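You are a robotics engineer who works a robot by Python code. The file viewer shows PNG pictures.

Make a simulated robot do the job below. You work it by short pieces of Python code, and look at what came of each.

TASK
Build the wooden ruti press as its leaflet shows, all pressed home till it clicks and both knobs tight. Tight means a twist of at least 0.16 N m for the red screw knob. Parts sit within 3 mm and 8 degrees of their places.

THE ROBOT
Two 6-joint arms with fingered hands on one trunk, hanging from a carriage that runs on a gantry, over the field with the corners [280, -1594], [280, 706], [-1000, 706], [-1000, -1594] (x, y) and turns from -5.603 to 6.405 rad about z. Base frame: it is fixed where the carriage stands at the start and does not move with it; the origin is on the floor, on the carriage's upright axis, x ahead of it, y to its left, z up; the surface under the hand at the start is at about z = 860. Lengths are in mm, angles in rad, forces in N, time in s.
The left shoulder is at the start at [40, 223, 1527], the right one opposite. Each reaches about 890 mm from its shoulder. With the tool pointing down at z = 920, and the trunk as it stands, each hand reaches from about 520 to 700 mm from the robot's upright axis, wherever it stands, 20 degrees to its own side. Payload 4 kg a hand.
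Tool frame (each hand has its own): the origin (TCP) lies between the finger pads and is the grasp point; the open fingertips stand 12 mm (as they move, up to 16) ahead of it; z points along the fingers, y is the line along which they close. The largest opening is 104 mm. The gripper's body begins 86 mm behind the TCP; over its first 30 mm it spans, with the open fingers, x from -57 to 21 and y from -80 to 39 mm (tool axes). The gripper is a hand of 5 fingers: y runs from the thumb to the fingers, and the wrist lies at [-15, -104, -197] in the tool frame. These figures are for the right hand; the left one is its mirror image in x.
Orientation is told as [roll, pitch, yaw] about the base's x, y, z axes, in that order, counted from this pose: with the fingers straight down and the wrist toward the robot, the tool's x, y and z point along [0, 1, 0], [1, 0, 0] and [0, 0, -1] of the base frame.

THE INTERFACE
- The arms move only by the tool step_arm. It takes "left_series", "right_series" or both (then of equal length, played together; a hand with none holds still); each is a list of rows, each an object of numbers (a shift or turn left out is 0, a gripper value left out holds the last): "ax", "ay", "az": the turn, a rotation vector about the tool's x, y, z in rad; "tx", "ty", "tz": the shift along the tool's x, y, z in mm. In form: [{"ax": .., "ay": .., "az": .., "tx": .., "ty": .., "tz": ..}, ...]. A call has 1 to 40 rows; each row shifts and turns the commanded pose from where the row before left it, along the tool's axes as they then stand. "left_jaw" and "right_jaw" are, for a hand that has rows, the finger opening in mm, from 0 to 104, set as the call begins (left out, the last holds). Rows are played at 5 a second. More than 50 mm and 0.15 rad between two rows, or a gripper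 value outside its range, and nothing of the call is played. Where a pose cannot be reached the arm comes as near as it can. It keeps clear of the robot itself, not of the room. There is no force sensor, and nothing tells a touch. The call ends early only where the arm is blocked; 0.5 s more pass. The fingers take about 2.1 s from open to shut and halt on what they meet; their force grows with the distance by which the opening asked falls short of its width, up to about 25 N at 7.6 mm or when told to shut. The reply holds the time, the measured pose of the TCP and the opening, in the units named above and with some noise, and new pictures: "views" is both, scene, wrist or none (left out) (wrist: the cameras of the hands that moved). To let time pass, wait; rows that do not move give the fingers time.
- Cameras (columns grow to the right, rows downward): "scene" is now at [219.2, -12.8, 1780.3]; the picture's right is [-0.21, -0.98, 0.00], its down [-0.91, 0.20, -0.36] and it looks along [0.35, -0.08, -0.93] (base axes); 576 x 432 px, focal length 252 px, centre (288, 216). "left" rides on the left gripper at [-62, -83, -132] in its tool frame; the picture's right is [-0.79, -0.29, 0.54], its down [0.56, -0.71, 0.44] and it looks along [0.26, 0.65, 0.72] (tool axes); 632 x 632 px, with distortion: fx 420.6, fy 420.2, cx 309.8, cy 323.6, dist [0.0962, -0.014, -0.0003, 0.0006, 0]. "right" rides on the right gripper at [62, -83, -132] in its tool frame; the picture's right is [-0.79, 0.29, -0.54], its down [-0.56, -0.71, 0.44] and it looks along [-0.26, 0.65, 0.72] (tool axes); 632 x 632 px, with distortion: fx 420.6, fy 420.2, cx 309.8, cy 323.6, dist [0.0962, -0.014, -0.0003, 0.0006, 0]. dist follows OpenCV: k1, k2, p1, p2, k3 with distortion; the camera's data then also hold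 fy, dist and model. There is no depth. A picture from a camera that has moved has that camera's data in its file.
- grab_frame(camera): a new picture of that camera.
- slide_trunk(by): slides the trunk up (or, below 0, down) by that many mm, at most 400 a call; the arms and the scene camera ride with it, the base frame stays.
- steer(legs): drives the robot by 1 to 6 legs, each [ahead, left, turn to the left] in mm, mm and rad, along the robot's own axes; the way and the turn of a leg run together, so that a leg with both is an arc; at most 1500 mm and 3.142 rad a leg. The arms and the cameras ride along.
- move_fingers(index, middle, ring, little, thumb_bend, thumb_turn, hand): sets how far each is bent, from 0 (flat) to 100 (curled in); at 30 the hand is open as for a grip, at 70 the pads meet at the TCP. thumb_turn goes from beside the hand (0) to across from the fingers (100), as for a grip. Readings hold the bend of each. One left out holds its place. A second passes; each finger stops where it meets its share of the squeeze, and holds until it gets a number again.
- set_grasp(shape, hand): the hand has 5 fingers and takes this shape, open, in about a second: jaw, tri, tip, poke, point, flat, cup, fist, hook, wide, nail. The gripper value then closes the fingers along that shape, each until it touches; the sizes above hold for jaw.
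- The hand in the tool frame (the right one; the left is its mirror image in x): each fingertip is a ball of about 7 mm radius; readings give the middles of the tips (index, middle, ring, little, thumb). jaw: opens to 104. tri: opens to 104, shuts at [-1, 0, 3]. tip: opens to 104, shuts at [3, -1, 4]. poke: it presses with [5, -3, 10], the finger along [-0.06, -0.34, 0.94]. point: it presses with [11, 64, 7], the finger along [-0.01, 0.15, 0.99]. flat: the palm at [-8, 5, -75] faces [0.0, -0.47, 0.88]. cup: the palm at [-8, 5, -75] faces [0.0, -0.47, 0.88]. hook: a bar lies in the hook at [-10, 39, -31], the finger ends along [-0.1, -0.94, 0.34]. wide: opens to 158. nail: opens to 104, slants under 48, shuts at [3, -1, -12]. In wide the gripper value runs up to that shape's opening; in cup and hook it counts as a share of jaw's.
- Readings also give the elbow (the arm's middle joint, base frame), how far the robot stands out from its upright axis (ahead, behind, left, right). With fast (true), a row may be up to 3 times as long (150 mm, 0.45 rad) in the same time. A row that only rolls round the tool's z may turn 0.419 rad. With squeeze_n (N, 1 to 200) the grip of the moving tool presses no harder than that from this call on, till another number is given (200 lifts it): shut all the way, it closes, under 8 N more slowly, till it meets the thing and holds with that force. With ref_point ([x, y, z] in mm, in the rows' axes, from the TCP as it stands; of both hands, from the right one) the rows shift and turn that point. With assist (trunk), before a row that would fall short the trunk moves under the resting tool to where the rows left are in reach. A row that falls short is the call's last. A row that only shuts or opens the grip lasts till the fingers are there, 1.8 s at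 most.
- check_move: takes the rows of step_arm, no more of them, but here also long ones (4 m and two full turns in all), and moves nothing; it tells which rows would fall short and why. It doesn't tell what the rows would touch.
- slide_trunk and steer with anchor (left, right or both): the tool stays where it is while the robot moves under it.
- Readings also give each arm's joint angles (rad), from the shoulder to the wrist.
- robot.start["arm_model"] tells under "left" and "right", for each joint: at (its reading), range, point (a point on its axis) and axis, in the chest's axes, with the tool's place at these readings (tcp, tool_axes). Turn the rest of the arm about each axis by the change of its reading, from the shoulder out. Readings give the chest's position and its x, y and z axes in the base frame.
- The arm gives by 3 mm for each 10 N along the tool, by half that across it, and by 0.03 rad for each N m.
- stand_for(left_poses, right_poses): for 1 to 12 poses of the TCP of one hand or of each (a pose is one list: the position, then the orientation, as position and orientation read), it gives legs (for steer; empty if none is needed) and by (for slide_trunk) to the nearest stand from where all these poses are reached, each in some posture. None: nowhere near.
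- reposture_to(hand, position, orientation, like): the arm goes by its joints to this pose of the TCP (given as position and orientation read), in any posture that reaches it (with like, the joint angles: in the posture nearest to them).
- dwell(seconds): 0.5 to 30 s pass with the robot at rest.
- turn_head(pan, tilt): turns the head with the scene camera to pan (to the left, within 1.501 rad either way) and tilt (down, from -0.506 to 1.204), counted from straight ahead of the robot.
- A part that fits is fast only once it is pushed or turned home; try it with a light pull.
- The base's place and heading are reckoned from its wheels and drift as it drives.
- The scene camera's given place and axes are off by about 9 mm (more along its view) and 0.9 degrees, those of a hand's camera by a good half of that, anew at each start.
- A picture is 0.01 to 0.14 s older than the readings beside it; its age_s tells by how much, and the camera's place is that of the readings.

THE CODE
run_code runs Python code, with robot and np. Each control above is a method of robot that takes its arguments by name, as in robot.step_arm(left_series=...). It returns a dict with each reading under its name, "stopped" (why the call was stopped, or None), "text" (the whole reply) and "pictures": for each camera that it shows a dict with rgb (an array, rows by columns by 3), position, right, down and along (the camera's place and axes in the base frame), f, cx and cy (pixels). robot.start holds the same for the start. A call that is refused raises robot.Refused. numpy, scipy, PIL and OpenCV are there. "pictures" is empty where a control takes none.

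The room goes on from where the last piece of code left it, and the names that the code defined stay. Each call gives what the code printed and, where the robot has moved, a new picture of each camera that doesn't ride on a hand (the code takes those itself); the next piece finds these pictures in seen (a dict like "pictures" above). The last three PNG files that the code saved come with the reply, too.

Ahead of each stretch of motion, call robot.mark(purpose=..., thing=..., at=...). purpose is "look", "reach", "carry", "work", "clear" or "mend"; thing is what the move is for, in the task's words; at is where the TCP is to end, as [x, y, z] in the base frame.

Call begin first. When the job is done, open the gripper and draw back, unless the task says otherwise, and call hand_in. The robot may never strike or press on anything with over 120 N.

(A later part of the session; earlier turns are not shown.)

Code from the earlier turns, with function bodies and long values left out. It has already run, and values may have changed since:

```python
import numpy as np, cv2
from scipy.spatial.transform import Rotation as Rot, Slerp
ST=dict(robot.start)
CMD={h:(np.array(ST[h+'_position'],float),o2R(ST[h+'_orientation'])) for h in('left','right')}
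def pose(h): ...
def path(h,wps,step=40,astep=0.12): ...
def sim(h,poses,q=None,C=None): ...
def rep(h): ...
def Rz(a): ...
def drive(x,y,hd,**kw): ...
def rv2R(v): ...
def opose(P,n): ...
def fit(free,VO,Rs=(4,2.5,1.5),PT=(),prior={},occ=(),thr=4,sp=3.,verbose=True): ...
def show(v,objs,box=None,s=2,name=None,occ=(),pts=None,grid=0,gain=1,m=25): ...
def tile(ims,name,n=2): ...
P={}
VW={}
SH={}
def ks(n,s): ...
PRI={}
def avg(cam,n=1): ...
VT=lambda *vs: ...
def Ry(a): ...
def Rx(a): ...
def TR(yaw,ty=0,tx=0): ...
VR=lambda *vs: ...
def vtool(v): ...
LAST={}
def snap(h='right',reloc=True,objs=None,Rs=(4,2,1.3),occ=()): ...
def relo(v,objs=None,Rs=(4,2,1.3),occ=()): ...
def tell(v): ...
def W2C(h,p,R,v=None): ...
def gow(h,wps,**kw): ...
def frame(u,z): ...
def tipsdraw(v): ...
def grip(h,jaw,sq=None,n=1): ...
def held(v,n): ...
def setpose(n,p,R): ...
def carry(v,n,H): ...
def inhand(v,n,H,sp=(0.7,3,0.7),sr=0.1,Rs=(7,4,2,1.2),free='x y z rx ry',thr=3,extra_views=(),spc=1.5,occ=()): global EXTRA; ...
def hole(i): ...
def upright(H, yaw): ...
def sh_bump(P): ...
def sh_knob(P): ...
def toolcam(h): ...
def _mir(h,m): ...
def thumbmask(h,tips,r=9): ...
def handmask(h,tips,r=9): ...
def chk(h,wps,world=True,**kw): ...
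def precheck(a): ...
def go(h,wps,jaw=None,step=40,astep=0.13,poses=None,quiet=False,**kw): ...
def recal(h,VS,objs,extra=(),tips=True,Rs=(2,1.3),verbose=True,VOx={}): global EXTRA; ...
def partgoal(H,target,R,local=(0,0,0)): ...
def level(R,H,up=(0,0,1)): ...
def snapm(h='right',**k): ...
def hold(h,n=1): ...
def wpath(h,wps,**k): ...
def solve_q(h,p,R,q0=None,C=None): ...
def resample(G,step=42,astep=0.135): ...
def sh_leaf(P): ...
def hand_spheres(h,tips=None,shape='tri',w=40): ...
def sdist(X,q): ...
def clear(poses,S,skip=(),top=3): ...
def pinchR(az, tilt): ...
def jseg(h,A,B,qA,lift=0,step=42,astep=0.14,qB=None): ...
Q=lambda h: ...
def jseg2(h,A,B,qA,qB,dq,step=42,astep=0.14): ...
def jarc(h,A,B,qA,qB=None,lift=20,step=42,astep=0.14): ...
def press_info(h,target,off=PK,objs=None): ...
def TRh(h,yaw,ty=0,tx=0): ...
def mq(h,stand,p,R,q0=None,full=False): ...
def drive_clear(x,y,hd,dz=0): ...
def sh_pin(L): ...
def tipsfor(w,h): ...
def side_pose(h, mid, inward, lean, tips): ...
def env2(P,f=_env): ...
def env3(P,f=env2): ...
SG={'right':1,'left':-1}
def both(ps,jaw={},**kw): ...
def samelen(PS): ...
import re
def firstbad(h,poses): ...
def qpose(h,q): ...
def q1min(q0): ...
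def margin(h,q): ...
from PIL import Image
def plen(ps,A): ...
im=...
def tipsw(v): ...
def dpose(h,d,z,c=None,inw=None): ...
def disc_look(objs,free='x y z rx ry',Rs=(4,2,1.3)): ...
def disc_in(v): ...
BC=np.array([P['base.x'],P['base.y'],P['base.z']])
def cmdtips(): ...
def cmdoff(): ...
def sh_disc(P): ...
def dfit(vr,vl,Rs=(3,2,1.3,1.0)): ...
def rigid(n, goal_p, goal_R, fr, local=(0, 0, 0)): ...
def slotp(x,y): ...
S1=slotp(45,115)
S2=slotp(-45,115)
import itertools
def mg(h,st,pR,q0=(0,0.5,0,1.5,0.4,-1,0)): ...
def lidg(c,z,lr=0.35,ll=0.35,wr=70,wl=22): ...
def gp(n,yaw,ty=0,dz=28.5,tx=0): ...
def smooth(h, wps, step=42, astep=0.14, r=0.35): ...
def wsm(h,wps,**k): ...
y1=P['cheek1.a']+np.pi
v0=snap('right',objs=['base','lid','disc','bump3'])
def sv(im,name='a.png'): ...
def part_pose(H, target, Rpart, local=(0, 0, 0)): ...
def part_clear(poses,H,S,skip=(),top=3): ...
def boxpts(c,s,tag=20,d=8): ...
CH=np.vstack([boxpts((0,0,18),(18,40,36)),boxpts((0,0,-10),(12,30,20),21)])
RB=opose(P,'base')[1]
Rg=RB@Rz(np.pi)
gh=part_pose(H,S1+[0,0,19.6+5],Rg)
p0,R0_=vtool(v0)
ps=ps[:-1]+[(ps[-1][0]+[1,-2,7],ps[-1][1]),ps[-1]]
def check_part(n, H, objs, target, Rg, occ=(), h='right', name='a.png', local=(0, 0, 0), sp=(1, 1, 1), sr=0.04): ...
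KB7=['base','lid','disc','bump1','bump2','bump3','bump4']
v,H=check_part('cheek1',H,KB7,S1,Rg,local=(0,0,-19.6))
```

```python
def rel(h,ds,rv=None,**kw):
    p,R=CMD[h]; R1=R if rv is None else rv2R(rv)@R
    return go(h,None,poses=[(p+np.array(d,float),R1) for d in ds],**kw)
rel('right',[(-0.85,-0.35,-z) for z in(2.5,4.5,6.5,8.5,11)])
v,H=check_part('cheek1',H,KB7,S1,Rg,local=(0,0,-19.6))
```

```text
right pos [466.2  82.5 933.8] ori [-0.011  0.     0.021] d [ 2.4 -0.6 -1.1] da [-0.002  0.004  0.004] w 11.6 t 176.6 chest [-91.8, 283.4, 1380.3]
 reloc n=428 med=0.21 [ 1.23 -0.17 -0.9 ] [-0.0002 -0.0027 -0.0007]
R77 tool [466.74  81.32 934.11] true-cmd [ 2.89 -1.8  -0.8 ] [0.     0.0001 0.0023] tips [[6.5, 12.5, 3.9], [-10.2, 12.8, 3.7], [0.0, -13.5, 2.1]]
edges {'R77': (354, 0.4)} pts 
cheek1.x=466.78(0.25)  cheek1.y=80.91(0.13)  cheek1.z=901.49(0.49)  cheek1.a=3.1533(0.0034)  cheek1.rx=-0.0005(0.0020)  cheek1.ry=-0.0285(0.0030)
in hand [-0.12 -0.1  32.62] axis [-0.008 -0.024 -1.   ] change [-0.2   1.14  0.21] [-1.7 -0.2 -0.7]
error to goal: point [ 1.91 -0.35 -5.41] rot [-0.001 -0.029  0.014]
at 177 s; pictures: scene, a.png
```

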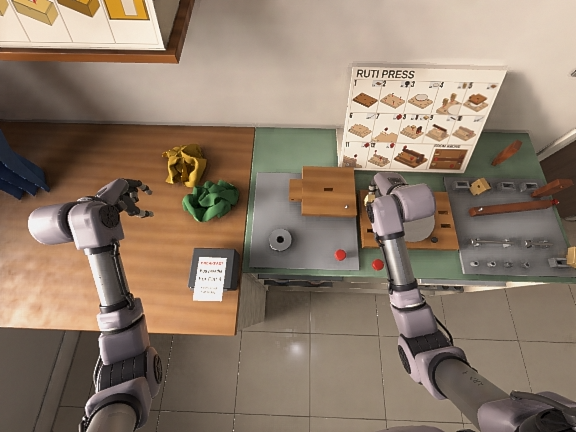

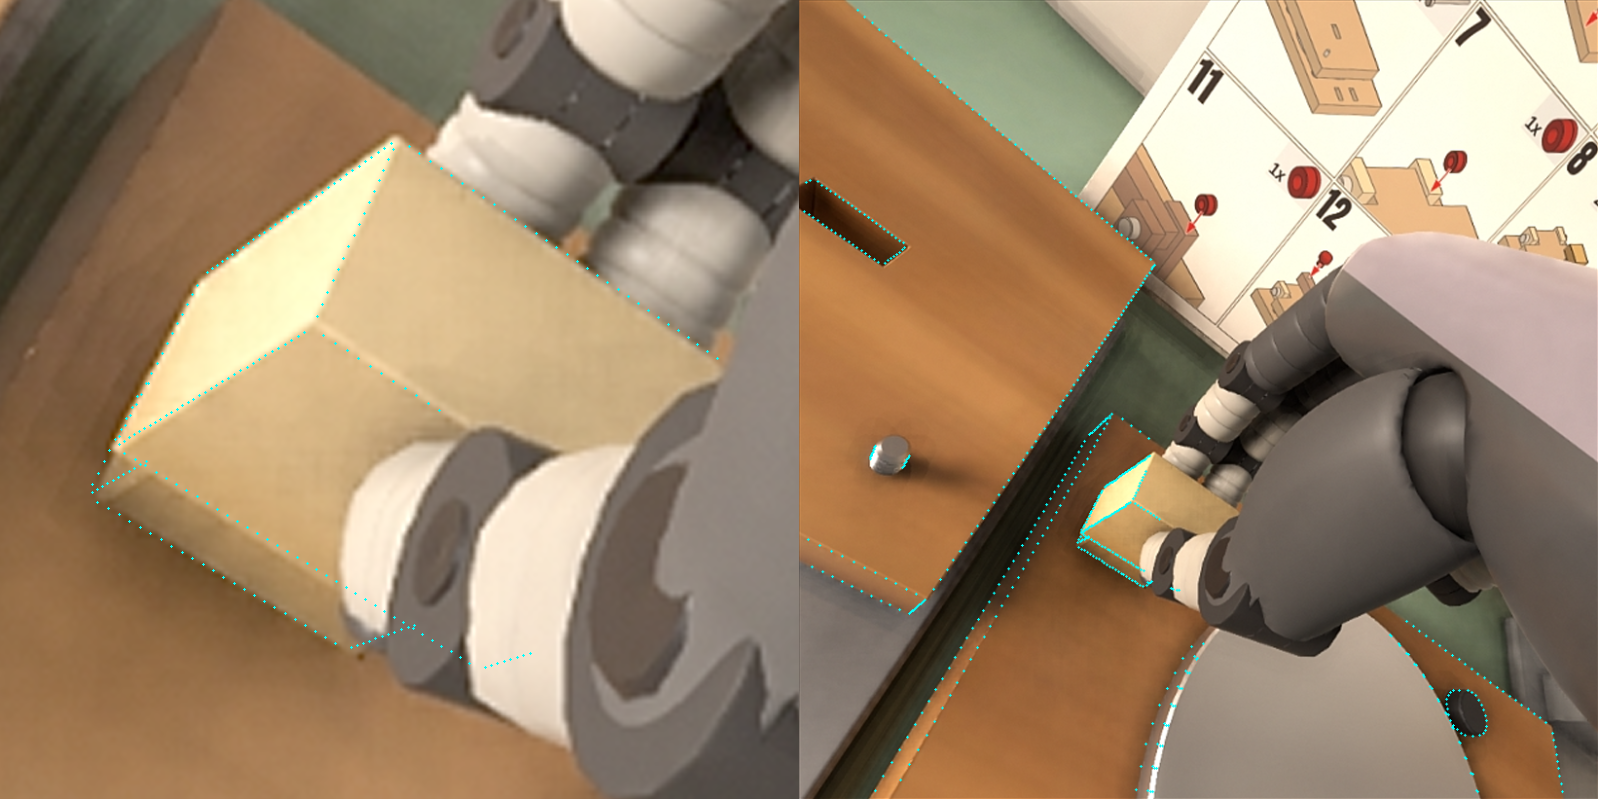

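```python
H=held('R76','cheek1') if False else (np.array([0.1,-1.3,32.0]),H[1])
robot.mark(purpose='work',thing='first light cheek',at=[466,81,919])
rel('right',[(0,0,-z) for z in(4,8,12,15,18,21.5)])
def seat_check(n,target,Rg,objs,h='right',name='a.png',tenon=True):
    setpose(n,target+[0,0,0.5],Rg); v=snap(h,objs=objs,occ=[n]); m0=VW[v]['mask']; VW[v]['mask']=thumbmask(h,VW[v]['tips'])
    key=re.sub(r'\d','',n); f0=SH[key]; SH[key]=lambda P:[q for i,q in enumerate(f0(P)) if not(tenon and i==1)]
    try:
        fit(ks(n,'z'),{v:[n]},Rs=(4,2,1.2),sp=1.5); print('z over seat',round(P[n+'.z']-target[2],2))
        im=show(v,[n],'auto',800,gain=1.3,m=25)
    finally: SH[key]=f0; VW[v]['mask']=m0
    sv(im,name); return v
v=seat_check('cheek1',S1,Rg,KB7); print(held(v,'cheek1')[0].round(1))
```

```text
right pos [466.5  81.7 917.1] ori [-0.009 -0.008  0.022] d [ 2.7 -1.4  3.7] da [ 0.    -0.004  0.005] w 11.8 t 178.0 chest [-91.6, 283.2, 1380.5]
 reloc n=407 med=0.19 [ 0.83  1.19 -0.82] [ 0.0015 -0.0003 -0.001 ]
R78 tool [467.5   81.06 917.46] true-cmd [ 3.65 -2.06  4.06] [ 0.0008 -0.0038  0.0032] tips [[6.2, 12.1, 4.4], [-10.4, 11.3, 3.8], [-0.7, -15.2, 3.2]]
edges {'R78': (285, 0.44)} pts 
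cheek1.z=887.27(0.07)
z over seat -0.04
[ 0.5 -2.3 30.2]
at 178 s; pictures: scene, a.png
```

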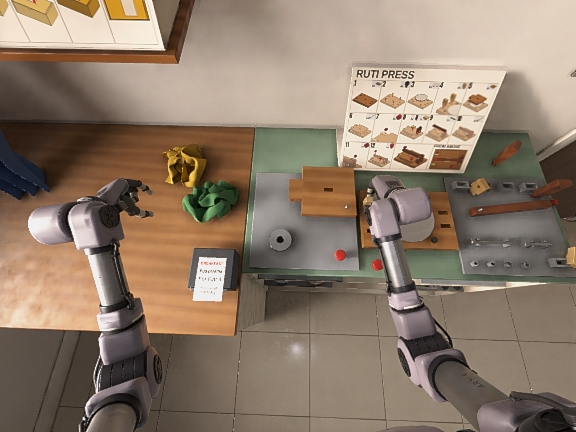

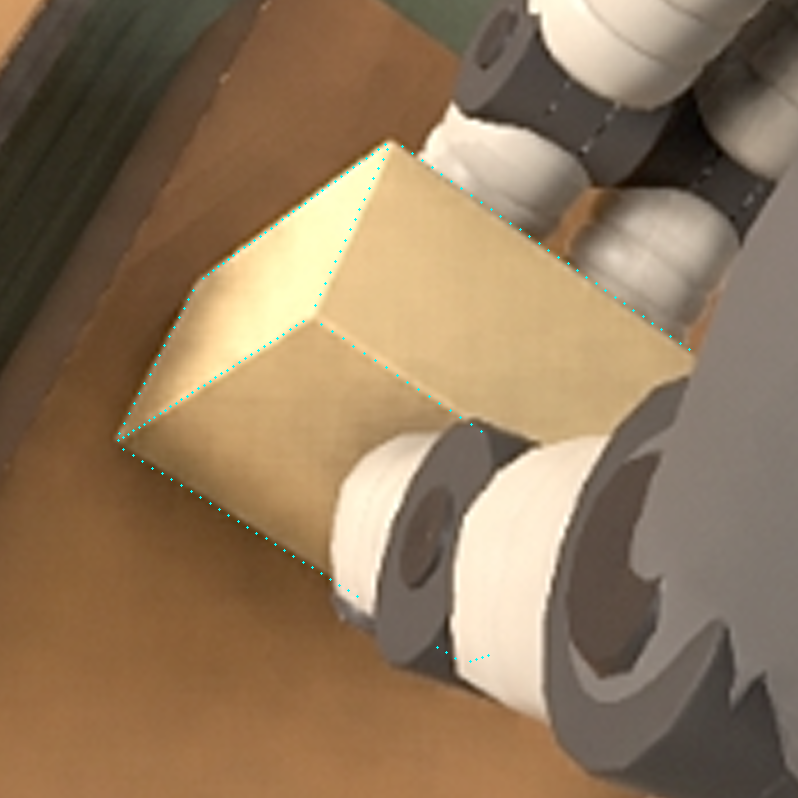

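```python
rel('right',[(0,0,4),(0,0,8.2)])
v=seat_check('cheek1',S1,Rg,KB7); print(held(v,'cheek1')[0].round(1))
```

```text
right pos [466.1  82.3 918.5] ori [-0.009 -0.001  0.02 ] d [ 2.3 -0.8 -3.1] da [0.    0.003 0.003] w 11.2 t 178.7 chest [-91.5, 283.4, 1380.1]
 reloc n=408 med=0.21 [-0.47 -0.37  0.39] [ 0.0001 -0.0019 -0.0008]
R79 tool [466.96  81.07 918.5 ] true-cmd [ 3.12 -2.06 -3.11] [ 0.0001 -0.      0.0026] tips [[6.7, 12.5, 4.5], [-9.7, 12.5, 3.7], [-0.5, -15.3, 1.7]]
edges {'R79': (290, 0.42)} pts 
cheek1.z=887.04(0.07)
z over seat -0.27
[ 0.5 -1.7 31.4]
at 179 s; pictures: scene, a.png
```

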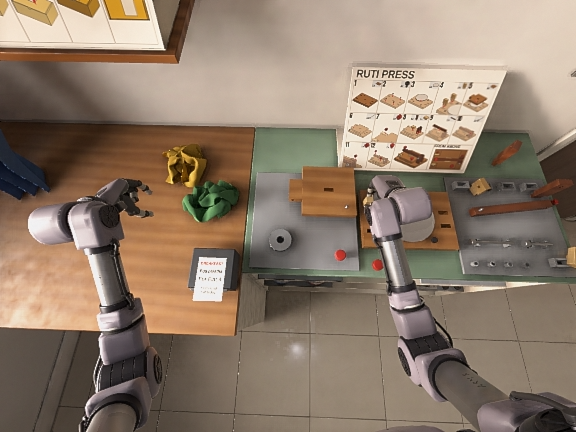

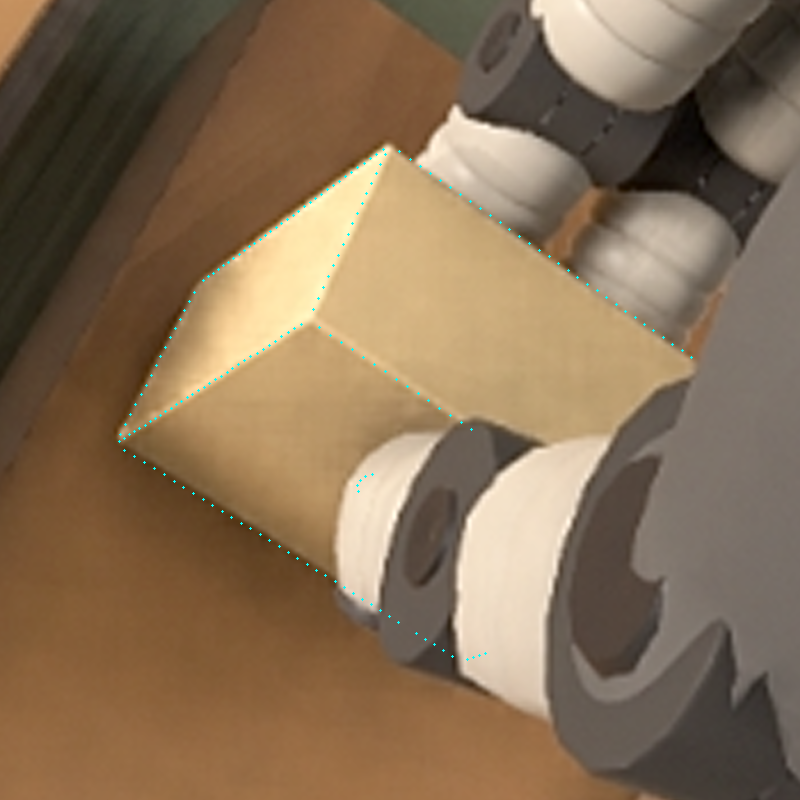

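```python
setpose('cheek1',S1,Rg)
robot.mark(purpose='clear',thing='first light cheek',at=[466,81,950])
rel('right',[(0,0,-2.3)],quiet=True); grip('right',34)
LAST['right']='R76'
y2=P['cheek2.a']; g=gp('cheek2',y2,dz=60)
p0=pose('right')[0]
ps=wsm('right',[(p0+[0,0,36],TR(0.0)),([497,-100,968],TR(-0.62)),(g[0]+[0,8,12],TR(y2+0.04)),g],step=40)
print(len(ps),sim('right',ps),clear(ps[1:],hand_spheres('right',ST['right_fingertips'])),clear(gp('cheek2',y2),hand_spheres('right',ST['right_fingertips'])))
robot.mark(purpose='reach',thing='second light cheek',at=gp('cheek2',y2)[0].round().tolist())
go('right',None,poses=ps)
KS=['sock1','sock2','sock3','sock4','post2','lever','trayR']
vr=snap('right',objs=KS,occ=['cheek2'])
fit(ks('cheek2','x y a'),{vr:['cheek2']},Rs=(3,2,1.2),sp=1.5)
show(vr,KS+['cheek2','post1'],s=1.5,name='a.png')
```

```text
grip None 37.1 [[8.0, 25.1, 4.8], [-10.4, 23.9, 3.8], [0.7, -26.1, 1.6]] t 180.7
10 {'margin': np.float64(0.35), 'err': np.float64(0.0), 'jump': np.float64(0.2), 'q': array([ 0.34,  0.69,  0.  ,  1.13,  0.02, -1.35,  1.28])} [(20.8, 'cheek2', 10, 8), (33.6, 'cheek1', 14, 0), (51.6, 'bump2', 10, 0)] [(8.3, 'cheek2', 14, 0), (19.8, 'sock2', 10, 0), (23.5, 'sock1', 14, 0)]
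right pos [ 529.9 -275.6  950.3] ori [-1.000e-03  5.000e-03 -1.237e+00] d [ 2.4 -2.6 -1.8] da [ 0.005  0.002 -0.004] w 36.5 t 183.4 chest [-91.7, 283.4, 1380.3]
 reloc n=532 med=0.31 [-0.77 -0.13 -1.18] [ 0.0005  0.0027 -0.0019]
R80 tool [ 528.69 -276.03  950.14] true-cmd [ 1.23 -3.01 -1.91] [ 0.0041  0.0015 -0.0056] tips [[8.1, 24.4, 2.6], [-10.4, 23.9, 3.8], [0.7, -26.1, 1.6]]
edges {'R80': (374, 0.21)} pts 
cheek2.x=529.42(0.04)  cheek2.y=-274.59(0.04)  cheek2.a=-1.2445(0.0026)
at 183 s; pictures: scene, a.png
```

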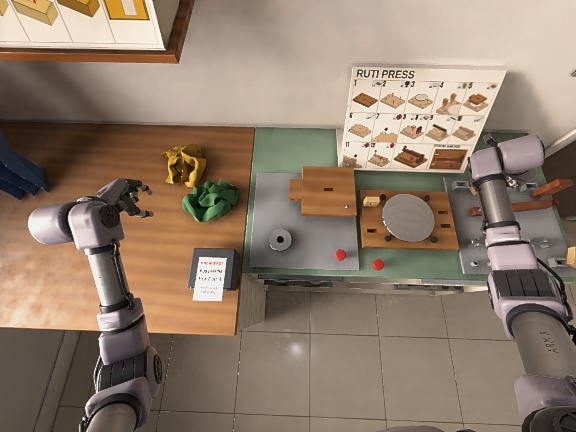

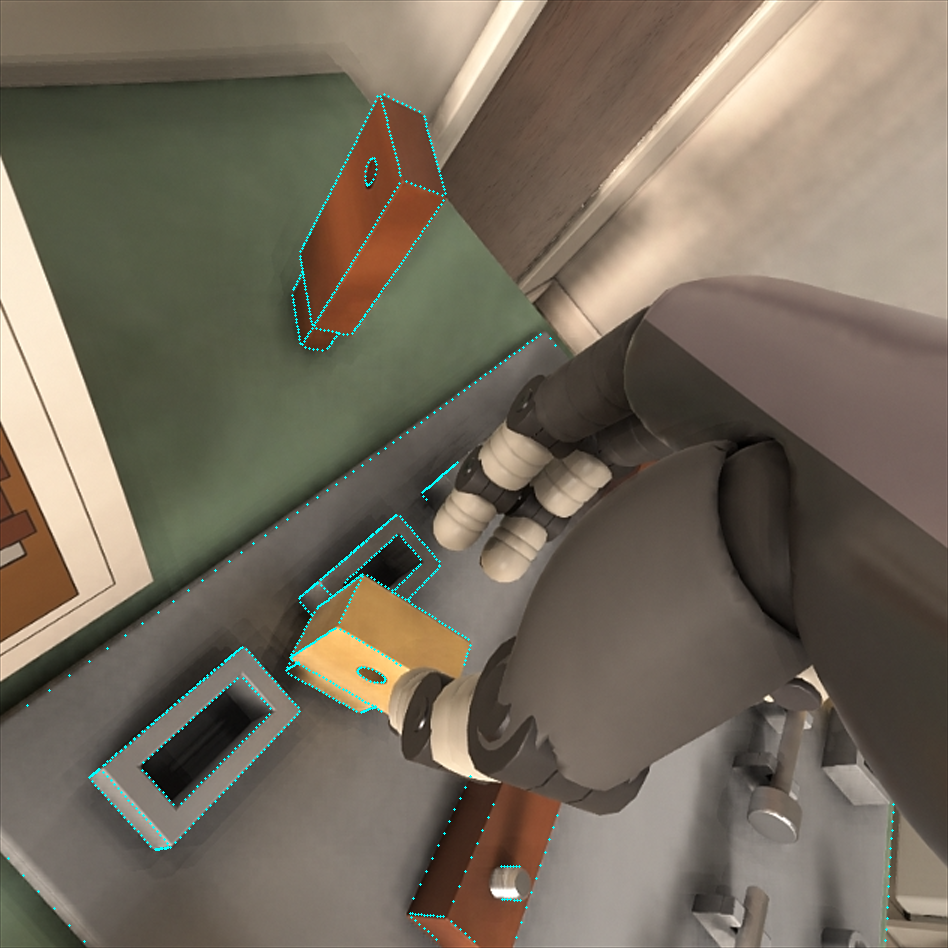

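```python
TC=np.array([-0.6,-1.3,3.6])
y2=P['cheek2.a']
gow('right',[(*gp('cheek2',y2,dz=40),12),(*gp('cheek2',y2,dz=29),6)])
grip('right',0,20)
v0=snap('right',objs=KS+['post1'],occ=['cheek2']); H=held(v0,'cheek2'); print(H[0].round(2))
H,im=inhand(v0,'cheek2',H,sp=(1.5,1.5,0.4),sr=0.06,free='x y z a rx ry'); sv(im)
Rg=RB
gh=part_pose(H,S2+[0,0,19.6+5],Rg); print(gh[0].round(1),Rot.from_matrix(gh[1]@TR(0).T).as_rotvec().round(3))
p0,R0_=vtool(v0)
ps=wsm('right',[(p0+[0,0,44],R0_),([450,-100,968],TR(-0.62)),([395,30,968],TR(-0.1)),(gh[0]+[0,0,14],gh[1]),gh],step=38)
ps=[(CMD['right'][0]+[0,0,5],CMD['right'][1])]+ps[:-1]+[(ps[-1][0]+[1,-2,7],ps[-1][1]),ps[-1]]
print(len(ps),sim('right',ps),clear(ps,hand_spheres('right',ST['right_fingertips']),skip=['cheek2']),part_clear(ps[1:],H,CH,skip=['cheek2']))
print([p.round().tolist() for p,_ in ps])
```

```text
right pos [ 530.7 -273.7  922. ] ori [-1.000e-03  5.000e-03 -1.235e+00] d [ 1.5 -1.1  0.2] da [0.008 0.004 0.004] w 36.5 t 184.5 chest [-91.8, 283.5, 1380.3]
grip None 13.0 [[6.0, 13.4, 3.2], [-10.3, 11.7, 3.9], [0.4, -15.2, 2.3]] t 186.4
 reloc n=766 med=0.29 [-0.45  0.46 -0.24] [-0.001   0.0002  0.0004]
R81 tool [ 529.69 -274.59  920.49] true-cmd [ 0.51 -1.97 -1.36] [0.005  0.0026 0.0031] tips [[6.0, 13.4, 3.2], [-10.3, 11.7, 3.9], [0.4, -15.2, 2.3]]
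[-0.23 -0.04 33.15]
edges {'R81': (385, 0.16)} pts 
cheek2.x=528.52(0.05)  cheek2.y=-273.63(0.15)  cheek2.z=886.76(0.28)  cheek2.a=-1.3027(0.0024)  cheek2.rx=0.0283(0.0022)  cheek2.ry=0.0054(0.0016)
in hand [-0.76 -1.25 33.73] axis [-0.005  0.027 -1.   ] change [-0.53 -1.2   0.58] [1.6 0.2 3.3]
[375.7  82.4 945.7] [-0.004 -0.027  0.065]
14 {'margin': np.float64(0.27), 'err': np.float64(0.1), 'jump': np.float64(0.21), 'q': array([-0.22,  0.09,  0.  ,  2.19, -0.07, -1.32,  0.23])} [(28.9, 'sock2', 10, 0), (29.9, 'sock1', 14, 0), (47.8, 'env2', 11, 0)] [(5.9, 'base', 21, 12), (16.4, 'disc', 21, 10), (16.9, 'sock1', 21, 0)]
[[529.0, -273.0, 927.0], [527.0, -268.0, 957.0], [514.0, -240.0, 967.0], [499.0, -207.0, 967.0], [484.0, -174.0, 968.0], [469.0, -141.0, 969.0], [454.0, -108.0, 969.0], [439.0, -74.0, 969.0], [425.0, -41.0, 969.0], [411.0, -7.0, 969.0], [397.0, 26.0, 969.0], [384.0, 60.0, 965.0], [376.0, 82.0, 954.0], [375.0, 84.0, 947.0]]
at 186 s; pictures: scene, a.png
```

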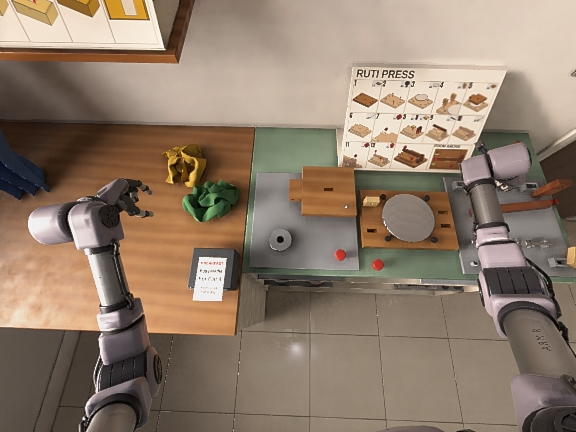

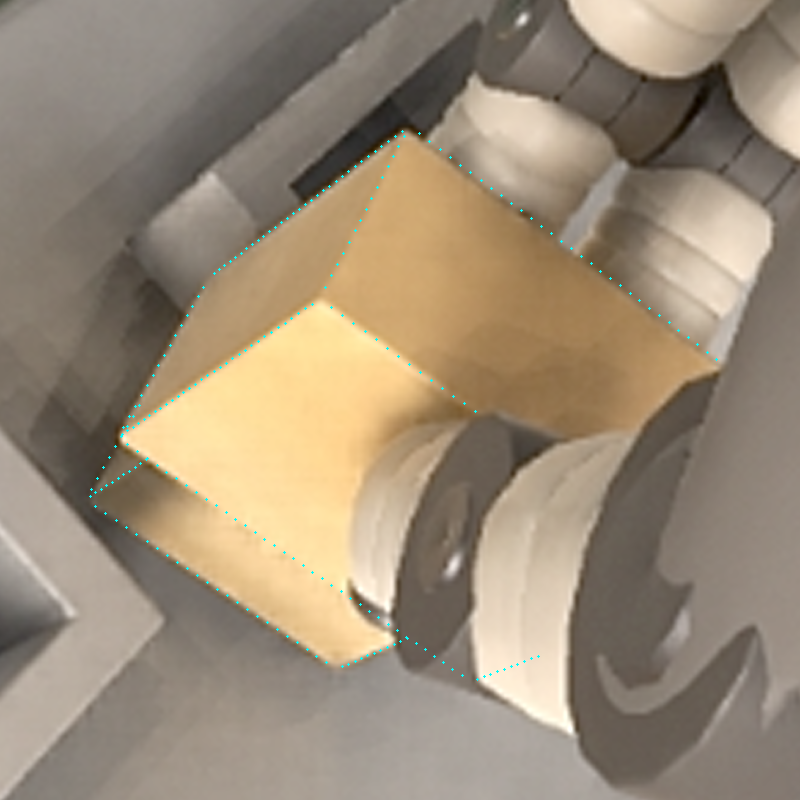

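```python
robot.mark(purpose='carry',thing='second light cheek',at=part_pose(H,S2,Rg)[0].round().tolist())
ps.insert(1,(CMD['right'][0]+[0,0,18],CMD['right'][1]))
go('right',None,poses=ps)
KB8=['base','lid','disc','bump1','bump2','bump3','bump4','cheek1','knob2']
v,H=check_part('cheek2',H,KB8,S2,Rg,local=(0,0,-19.6),sp=(1,1,0.4))
```

```text
right pos [377.2  82.4 945.7] ori [-0.007 -0.031  0.063] d [ 2.  -1.9 -1.3] da [ 0.003 -0.001  0.001] w 12.5 t 189.9 chest [-91.8, 283.4, 1380.3]
 reloc n=703 med=0.17 [-0.09  1.29  0.72] [-0.0003  0.001  -0.    ]
R82 tool [377.27  81.83 946.22] true-cmd [ 2.09 -2.52 -0.8 ] [ 0.003  -0.0026 -0.0004] tips [[6.0, 13.4, 3.2], [-10.3, 11.7, 3.9], [0.4, -15.2, 2.3]]
edges {'R82': (378, 0.22)} pts 
cheek2.x=377.05(0.14)  cheek2.y=80.99(0.08)  cheek2.z=912.37(0.26)  cheek2.a=0.0070(0.0027)  cheek2.rx=0.0043(0.0017)  cheek2.ry=-0.0099(0.0021)
in hand [-0.58 -1.36 33.83] axis [-0.011  0.022 -1.   ] change [ 0.18 -0.11  0.09] [-0.3  0.4 -0.7]
error to goal: point [ 1.82 -0.36  5.46] rot [ 0.004 -0.01   0.009]
at 190 s; pictures: scene, a.png
```

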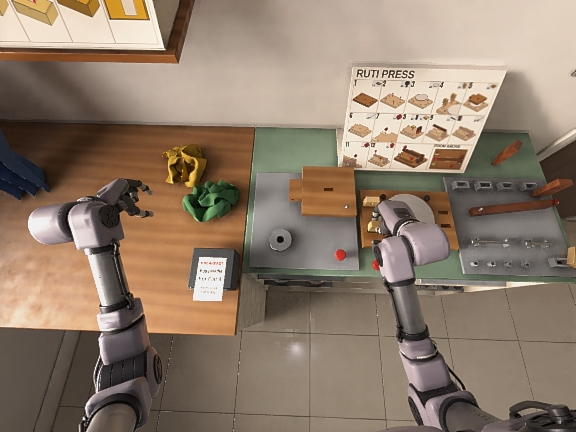

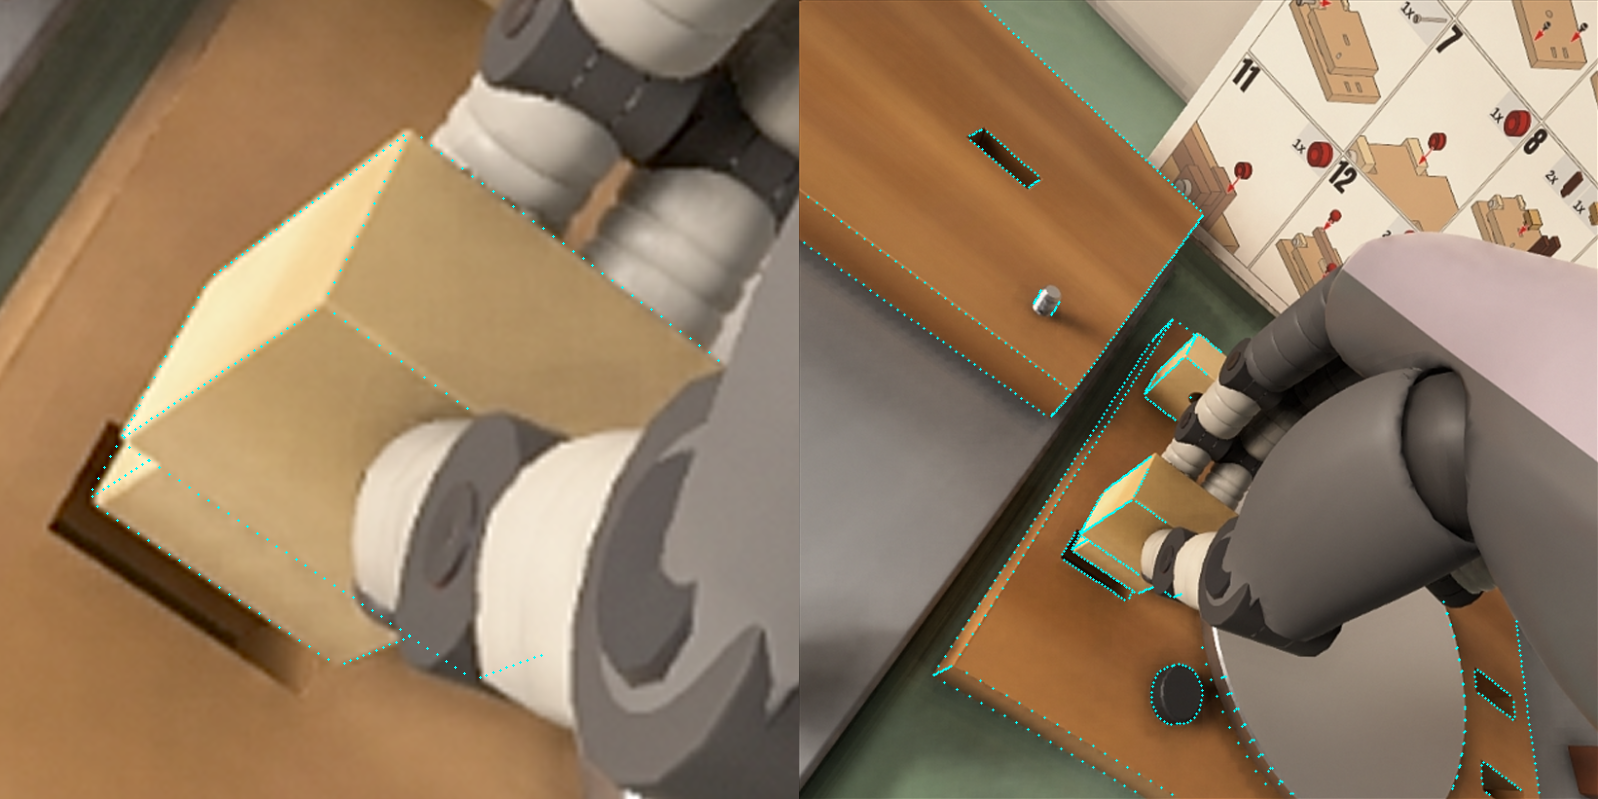

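```python
def insert(H,target,Rg,hs,bias=(0,0,0),h='right',axis=(0,0,1),**kw):
    return go(h,None,poses=[W2C(h,*part_pose(H,np.array(target)+bias+np.array(axis)*z,Rg)) for z in hs],**kw)
insert(H,S2,Rg,[22.5,20.5,18.5,16.5,14],bias=(0.25,-0.1,0))
v=snap('right',objs=KB8,occ=['cheek2']); carry(v,'cheek2',H); print(opose(P,'cheek2')[0]-S2)
sv(show(v,['cheek2'],'auto',800,gain=1.3,m=25))
```

```text
right pos [375.9  84.2 934.3] ori [-0.013 -0.024  0.053] d [ 1.8 -0.6 -1.6] da [ 0.001 -0.005 -0.   ] w 12.5 t 191.2 chest [-91.9, 283.3, 1380.3]
 reloc n=687 med=0.19 [-0.85 -0.15 -0.73] [-0.001   0.0006  0.001 ]
R83 tool [376.54  82.83 935.  ] true-cmd [ 2.4  -1.99 -0.95] [-0.0004 -0.0025 -0.001 ] tips [[6.0, 13.4, 3.2], [-10.3, 11.7, 3.9], [0.4, -15.2, 2.3]]
[ 0.55563305  0.30541639 13.85785864]
at 191 s; pictures: scene, a.png
```

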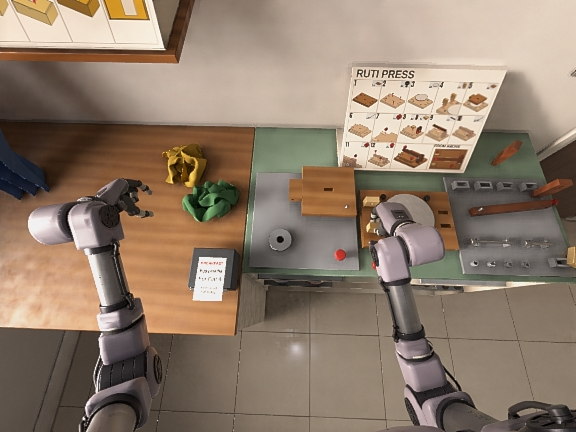

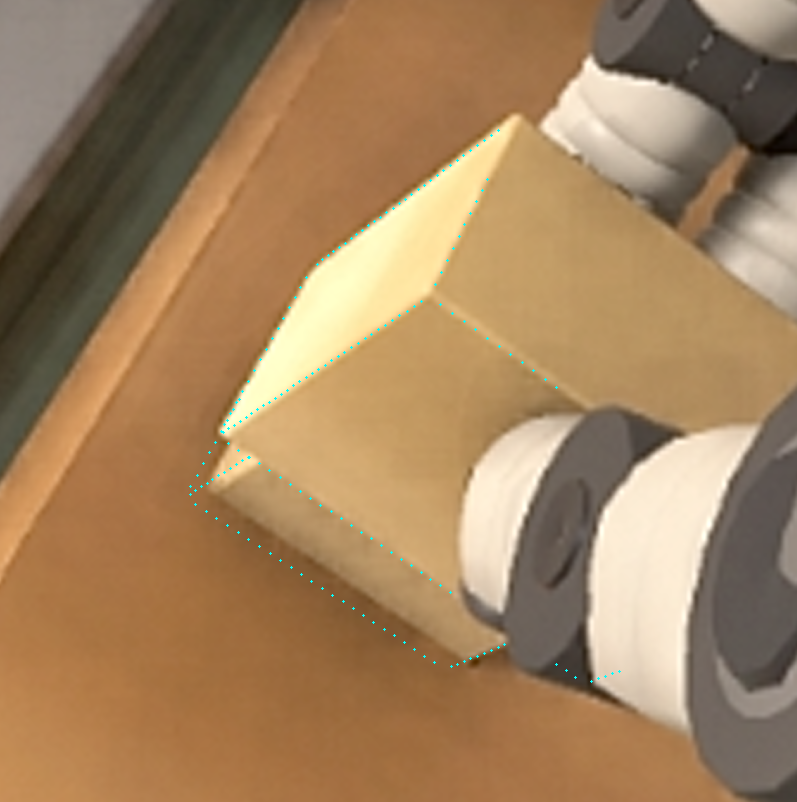

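```python
robot.mark(purpose='work',thing='second light cheek',at=[376,82,921])
rel('right',[(0,-0.3,-z) for z in(4,8,12,15,18,21.3)])
v=seat_check('cheek2',S2,Rg,KB8,name='a.png')
rel('right',[(0,0,4),(0,0,8.6)])
v=seat_check('cheek2',S2,Rg,KB8,name='b.png')
```

```text
right pos [375.9  82.5 918.1] ori [-0.013 -0.029  0.055] d [ 1.8 -2.   3.5] da [ 0.001 -0.01   0.002] w 12.7 t 192.9 chest [-91.7, 283.2, 1380.5]
 reloc n=613 med=0.20 [ 0.37  0.75 -0.76] [ 0.0001  0.0006 -0.    ]
R84 tool [377.67  82.23 918.67] true-cmd [ 3.53 -2.3   4.02] [-0.0003 -0.008  -0.0012] tips [[6.8, 12.6, 2.7], [-10.4, 11.1, 3.2], [0.1, -15.6, 1.6]]
edges {'R84': (296, 0.42)} pts 
cheek2.z=887.67(0.07)
z over seat 0.36
right pos [375.5  81.  919.8] ori [-0.015 -0.022  0.055] d [ 1.4 -3.5 -3.4] da [-0.001 -0.003  0.002] w 12.5 t 193.6 chest [-91.5, 283.5, 1380.0]
 reloc n=624 med=0.19 [ 0.57  0.47 -0.52] [-0.0009  0.001   0.0004]
R85 tool [376.84  82.22 920.37] true-cmd [ 2.69 -2.31 -2.88] [-0.     -0.0022 -0.0008] tips [[6.6, 12.6, 3.8], [-9.9, 11.6, 3.2], [-0.5, -15.6, 2.2]]
edges {'R85': (296, 0.38)} pts 
cheek2.z=887.55(0.07)
z over seat 0.25
at 194 s; pictures: scene, a.png, b.png
```

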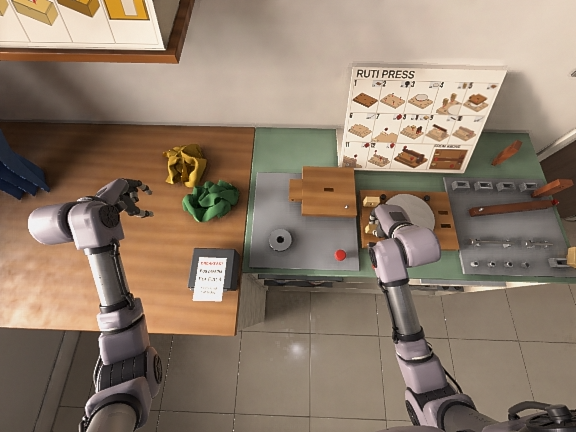

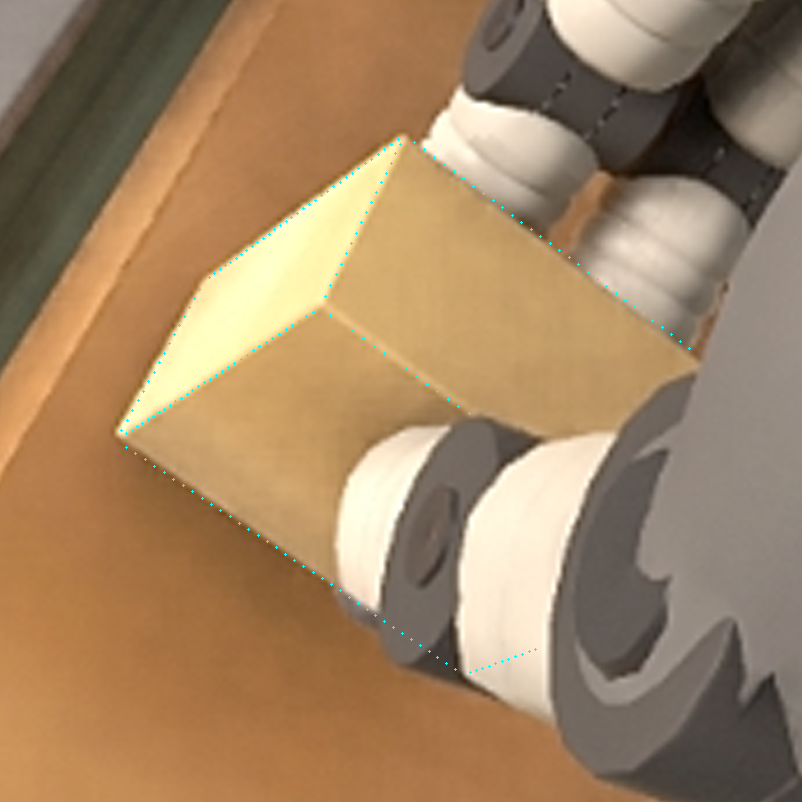

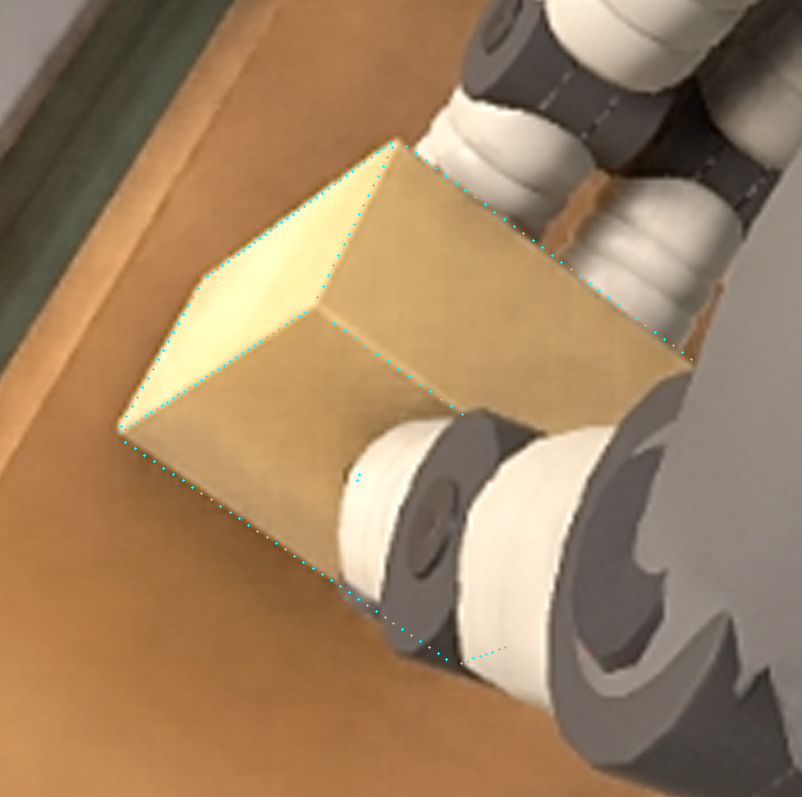

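```python
setpose('cheek2',S2,Rg)
sv_=[P[k] for k in ks('lid','x y z a')]
VL=['R53','L54','R55','L56','R57','L58','R72','R73','R76','R82']
fit(ks('lid','x y z a')+['lt','lw','ll','tl','tw','lhy','lhz','phd','ux','uy','uh']+VT('R53','L54','R55','L56','R57','L58')+VR('R53','L54','R55','L56','R57','L58'),{v:['lid']+(['knob2'] if v in('R53','R55','R57') else []) for v in VL},Rs=(1.5,1.1),sp=2.5,prior={**PRI,'lw':(170,0.2),'ll':(170,0.2)},occ=['cheek1'])
tile([show('R55',['lid'],box=(170,50,300,190),s=6),show('L56',['lid'],box=(340,40,510,180),s=6)],'a.png',2)
```

```text
edges {'R53': (430, 0.14), 'R57': (513, 0.15), 'R55': (554, 0.15), 'R72': (258, 0.18), 'L56': (376, 0.23), 'R73': (269, 0.25), 'R76': (208, 0.3), 'L54': (440, 0.16), 'R82': (254, 0.13), 'L58': (402, 0.2)} pts 
lid.x=505.44(0.05)  lid.y=213.37(0.05)  lid.z=903.07(0.05)  lid.a=-0.0043(0.0004)  lt=23.33(0.04)  lw=169.75(0.08)  ll=169.63(0.09)  tl=42.61(0.04)  tw=69.89(0.11)  lhy=115.21(0.10)  lhz=-11.42(0.09)  phd=9.41(0.12)  ux=-60.08(0.83)  uy=-55.11(0.18)  uh=3.41(6376.96)  R53.t0=-0.99(0.17)  R53.t1=0.07(0.28)  R53.t2=1.14(0.21)  L54.t0=0.30(0.27)  L54.t1=-0.34(0.31)  L54.t2=0.46(0.37)  R55.t0=-1.66(0.12)  R55.t1=-1.53(0.19)  R55.t2=0.83(0.17)  L56.t0=0.36(0.26)  L56.t1=-1.10(0.36)  L56.t2=-0.02(0.34)  R57.t0=-1.52(0.13)  R57.t1=0.32(0.20)  R57.t2=0.83(0.17)  L58.t0=-0.51(0.25)  L58.t1=-1.52(0.34)  L58.t2=0.92(0.31)  R53.r0=0.0013(0.0009)  R53.r1=0.0014(0.0007)  R53.r2=0.0019(0.0006)  L54.r0=-0.0012(0.0008)  L54.r1=-0.0016(0.0009)  L54.r2=-0.0004(0.0009)  R55.r0=0.0013(0.0006)  R55.r1=0.0028(0.0006)  R55.r2=0.0029(0.0006)  L56.r0=-0.0013(0.0012)  L56.r1=-0.0011(0.0009)  L56.r2=-0.0018(0.0010)  R57.r0=0.0007(0.0006)  R57.r1=0.0021(0.0006)  R57.r2=0.0039(0.0006)  L58.r0=-0.0026(0.0010)  L58.r1=-0.0006(0.0009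)  L58.r2=-0.0013(0.0010)
at 194 s; pictures: none, as the robot has not moved
```

```python
P['uh']=12.; P['phd']=9.0
def tips3(w,h):
    T=tipsfor(w,h); 
    if h=='right': T[1]=(-10,w/2+6.5,3.8)
    return T
def lid_hand(h,c,gap,z,lean,tips,dx=0,a=0.):
    Rr=Rz(a); inw=Rr@np.array([0,SG[h],0.]); d=(84.9 if h=='right' else 127.4)+6.5+gap
    return side_pose(h,np.r_[(np.array(c)-inw*d+Rr@[dx,0,0])[:2],z],inw,lean,tips)
LC=opose(P,'lid')[0]; LG=np.array([BC[0],BC[1],895.3+23.6])
for lr,wr,dx in((0.2,44,0),(0.15,36,0),(0.25,30,8),(0.3,30,15)):
    T=tips3(wr,'right'); g=lid_hand('right',LC,4,892,lr,T,dx); g2=lid_hand('right',LG,4,908,lr,T,dx)
    print(lr,wr,dx,clear(g,hand_spheres('right',T),top=4),[mg('right',(-195,y,0,1380),g) for y in(235,255,275)])
for ll,wl in((0.3,20),(0.45,20),(0.45,26)):
    T=tipsfor(wl,'left'); g=lid_hand('left',LC,4,889,ll,T); g2=lid_hand('left',LG,0,905,ll,T)
    print(ll,wl,clear(g,hand_spheres('left',T),top=2),clear(g2,hand_spheres('left',T),top=3,skip=['lid']),[mg('left',(-195,y,0,1380),g) for y in(235,255,275)])
```

```text
0.2 44 0 [(2.2, 'cheek1', 4, 0), (2.7, 'lid', 14, 0), (2.8, 'base', 14, 0), (16.1, 'env3', 14, 0)] [0.11, 0.14, 0.17]
0.15 36 0 [(2.1, 'lid', 14, 0), (2.8, 'base', 14, 0), (4.3, 'cheek1', 4, 0), (16.1, 'env3', 14, 0)] [0.09, 0.12, 0.15]
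0.25 30 8 [(1.4, 'cheek1', 4, 0), (2.6, 'lid', 14, 0), (2.8, 'base', 14, 0), (16.1, 'env3', 14, 0)] [0.13, 0.16, 0.19]
0.3 30 15 [(1.7, 'cheek1', 4, 0), (2.6, 'lid', 14, 0), (2.9, 'base', 14, 0), (16.1, 'env3', 14, 0)] [0.16, 0.19, 0.22]
0.3 20 [(2.4, 'lid', 14, 0), (13.0, 'env3', 14, 0)] [(-4.4, 'cheek2', 14, 0), (1.1, 'cheek1', 0, 0), (9.7, 'base', 14, 0)] [0.12, 0.09, 0.06]
0.45 20 [(2.4, 'lid', 14, 0), (13.0, 'env3', 14, 0)] [(-3.0, 'cheek2', 14, 0), (2.7, 'cheek1', 0, 0), (9.7, 'base', 14, 0)] [0.16, 0.13, 0.1]
0.45 26 [(2.4, 'lid', 14, 0), (13.0, 'env3', 14, 0)] [(-4.1, 'cheek2', 14, 0), (0.8, 'cheek1', 0, 0), (9.7, 'base', 14, 0)] [0.17, 0.14, 0.11]
at 194 s; pictures: none, as the robot has not moved
```

```python
for ll,wl,dx in itertools.product((0.6,0.75),(10,18),(2,5)):
    T=tipsfor(wl,'left'); g=lid_hand('left',LC,4,889,ll,T,dx); g2=lid_hand('left',LG,0,905,ll,T,dx)
    print(ll,wl,dx,clear(g,hand_spheres('left',T),top=3),clear(g2,hand_spheres('left',T),top=3,skip=['lid']),[mg('left',(-195,y,0,1380),g) for y in(255,285)])
for lr,wr,dx in((0.15,36,4),(0.2,36,6),(0.2,40,-3)):
    T=tips3(wr,'right'); g=lid_hand('right',LC,3.5,892.5,lr,T,dx)
    print(lr,wr,dx,clear(g,hand_spheres('right',T),top=4),[mg('right',(-195,y,0,1380),g) for y in(255,285)])
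```

```text
0.6 10 2 [(2.4, 'lid', 14, 0), (13.0, 'env3', 14, 0), (182.3, 'leaf', 10, 0)] [(1.1, 'cheek2', 4, 0), (6.7, 'cheek1', 0, 0), (9.7, 'base', 14, 0)] [0.17, 0.12]
0.6 10 5 [(2.4, 'lid', 14, 0), (13.0, 'env3', 14, 0), (181.2, 'leaf', 10, 0)] [(3.3, 'cheek2', 4, 0), (4.8, 'cheek1', 0, 0), (9.7, 'base', 14, 0)] [0.17, 0.13]
0.6 18 2 [(2.4, 'lid', 14, 0), (13.0, 'env3', 14, 0), (180.9, 'leaf', 10, 0)] [(0.4, 'cheek2', 4, 0), (3.8, 'cheek1', 0, 0), (9.7, 'base', 14, 0)] [0.18, 0.14]
0.6 18 5 [(2.4, 'lid', 14, 0), (13.0, 'env3', 14, 0), (179.8, 'leaf', 10, 0)] [(1.8, 'cheek1', 10, 0), (2.0, 'cheek2', 4, 0), (9.7, 'base', 14, 0)] [0.19, 0.14]
0.75 10 2 [(2.4, 'lid', 14, 0), (12.2, 'env3', 3, 0), (182.3, 'leaf', 10, 0)] [(3.2, 'cheek2', 4, 0), (8.1, 'cheek1', 0, 0), (9.7, 'base', 14, 0)] [0.22, 0.17]
0.75 10 5 [(2.4, 'lid', 14, 0), (12.2, 'env3', 3, 0), (181.2, 'leaf', 10, 0)] [(5.0, 'cheek2', 4, 0), (5.8, 'cheek1', 10, 0), (9.7, 'base', 14, 0)] [0.23, 0.18]
0.75 18 2 [(2.4, 'lid', 14, 0), (12.6, 'env3', 3, 0), (180.9, 'leaf', 10, 0)] [(2.5, 'cheek2', 14, 0), (4.9, 'cheek1', 10, 0), (9.7, 'base', 14, 0)] [0.24, 0.19]
0.75 18 5 [(2.4, 'lid', 14, 0), (12.6, 'env3', 3, 0), (179.8, 'leaf', 10, 0)] [(2.9, 'cheek1', 10, 0), (4.1, 'cheek2', 4, 0), (9.7, 'base', 14, 0)] [0.25, 0.2]
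0.15 36 4 [(1.5, 'lid', 14, 0), (3.5, 'base', 14, 0), (4.9, 'cheek1', 4, 0), (16.5, 'env3', 14, 0)] [0.12, 0.17]
0.2 36 6 [(2.0, 'lid', 14, 0), (3.2, 'cheek1', 4, 0), (3.5, 'base', 14, 0), (16.5, 'env3', 14, 0)] [0.14, 0.19]
0.2 40 -3 [(2.1, 'lid', 14, 0), (3.0, 'cheek1', 4, 0), (3.5, 'base', 14, 0), (16.5, 'env3', 14, 0)] [0.13, 0.17]
at 194 s; pictures: none, as the robot has not moved
```

```python
GL={'right':dict(lean=0.17,tips=tips3(38,'right'),dx=-2),'left':dict(lean=0.72,tips=tipsfor(16,'left'),dx=4)}
def lidpose(h,c,gap,z,a=0.): return lid_hand(h,c,gap,z,GL[h]['lean'],GL[h]['tips'],GL[h]['dx'],a)
st6=(-195,270,0.,1380)
gl=lidpose('left',LC,8,975); x0,y0,h0=ST['robot x, y, heading']
def to_now(g,st):
    x0,y0,h0=ST['robot x, y, heading']; Rr=Rz(h0-st[2]); return Rr@(g[0]-[st[0],st[1],0])+[x0,y0,0],Rr@g[1]
gl0=to_now(gl,st6); gr=lidpose('right',LC,5,948)
LAST['right']='R83'
CMD['right']=(CMD['right'][0]-[0,0,2.3],CMD['right'][1]); p0=pose('right')[0]
pr=wsm('right',[(p0+[0,0,40],TR(0.03)),(gr[0]+[-30,-8,14],gr[1]),gr],step=25)
CMD['right']=(CMD['right'][0]+[0,0,2.3],CMD['right'][1])
pl=path('left',[gl0],step=35,astep=0.1)
print(len(pr),len(pl),clear(pr[1:],hand_spheres('right',GL['right']['tips'])),clear(pl,hand_spheres('left',GL['left']['tips'])),sim('right',pr),sim('left',pl))
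q=solve_q('right',*gr)
for s in np.linspace(0,1,5):
    st=(x0+(st6[0]-x0)*s,y0+(st6[1]-y0)*s,h0*(1-s),1380); print(mg('right',st,gr),end=' ')
```

```text
7 8 [(23.5, 'cheek1', 14, 5), (27.0, 'cheek2', 14, 0), (39.0, 'lid', 14, 5)] [(54.5, 'env11', 14, 7), (203.7, 'lid', 14, 7), (365.9, 'leaf', 14, 7)] {'margin': np.float64(0.27), 'err': np.float64(0.0), 'jump': np.float64(0.11), 'q': array([ 0.15,  0.1 ,  0.  ,  1.82, -0.03, -1.3 ,  0.48])} {'margin': np.float64(0.17), 'err': np.float64(0.0), 'jump': np.float64(0.12), 'q': array([ 0.65, -0.13,  0.  ,  1.1 ,  0.33, -1.01,  0.47])}
0.29 0.2 0.16 0.14 0.13
at 194 s; pictures: none, as the robot has not moved
```

```python
robot.mark(purpose='clear',thing='second light cheek',at=[376,82,960])
rel('right',[(0,0,-2.3)],quiet=True); grip('right',38)
robot.mark(purpose='reach',thing='lid',at=lidpose('right',LC,0,892)[0].round().tolist())
pr=[(CMD['right'][0]+[0,0,14],CMD['right'][1])]+pr
both(samelen({'right':pr,'left':pl}),jaw={'left':16})
drive(*st6[:3],anchor='right'); CUR='st6'
for k in ks(CUR,'x y a'): P.setdefault(k,0.)
for h in SG: rep(h); print(ST[h+'_fingertips'])
```

```text
grip None 39.0 [[7.9, 26.1, 4.0], [-9.7, 25.9, 3.9], [0.5, -27.3, 2.5]] t 195.6
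right pos [503.3 112.4 949.9] ori [ 0.176 -0.003 -0.156] d [ 2.2 -1.9 -1.9] da [ 0.003  0.001 -0.001] w 39.0 t 197.7 chest [-91.9, 283.4, 1380.4]
left pos [566.4 547.7 973.8] ori [-0.713  0.11   0.465] d [ 0.  -0.5 -1.5] da [0.001 0.003 0.   ] w 17.8 t 197.7 chest [-91.9, 283.4, 1380.4]
None [-193.0, 266.8, -0.002] [-192.6, 269.0, 1380.0]
right pos [504.6 110.5 950. ] ori [ 0.173 -0.005 -0.157] d [0. 0. 0.] da [0. 0. 0.] w 39.0 t 200.5 chest [-192.6, 269.0, 1380.0]
[[7.9, 26.1, 4.0], [-9.7, 25.9, 3.9], [-25.5, -6.9, -55.2], [-42.3, -10.2, -61.6], [0.5, -27.3, 2.5]]
left pos [510.9 358.3 974.4] ori [-0.711  0.109  0.207] d [0. 0. 0.] da [0. 0. 0.] w 17.5 t 200.5 chest [-192.6, 269.0, 1380.0]
[[-6.9, 15.5, 3.9], [10.8, -4.4, -47.3], [25.9, -6.8, -55.6], [42.2, -9.7, -61.4], [-0.7, -16.1, 2.8]]
at 201 s; pictures: scene
```

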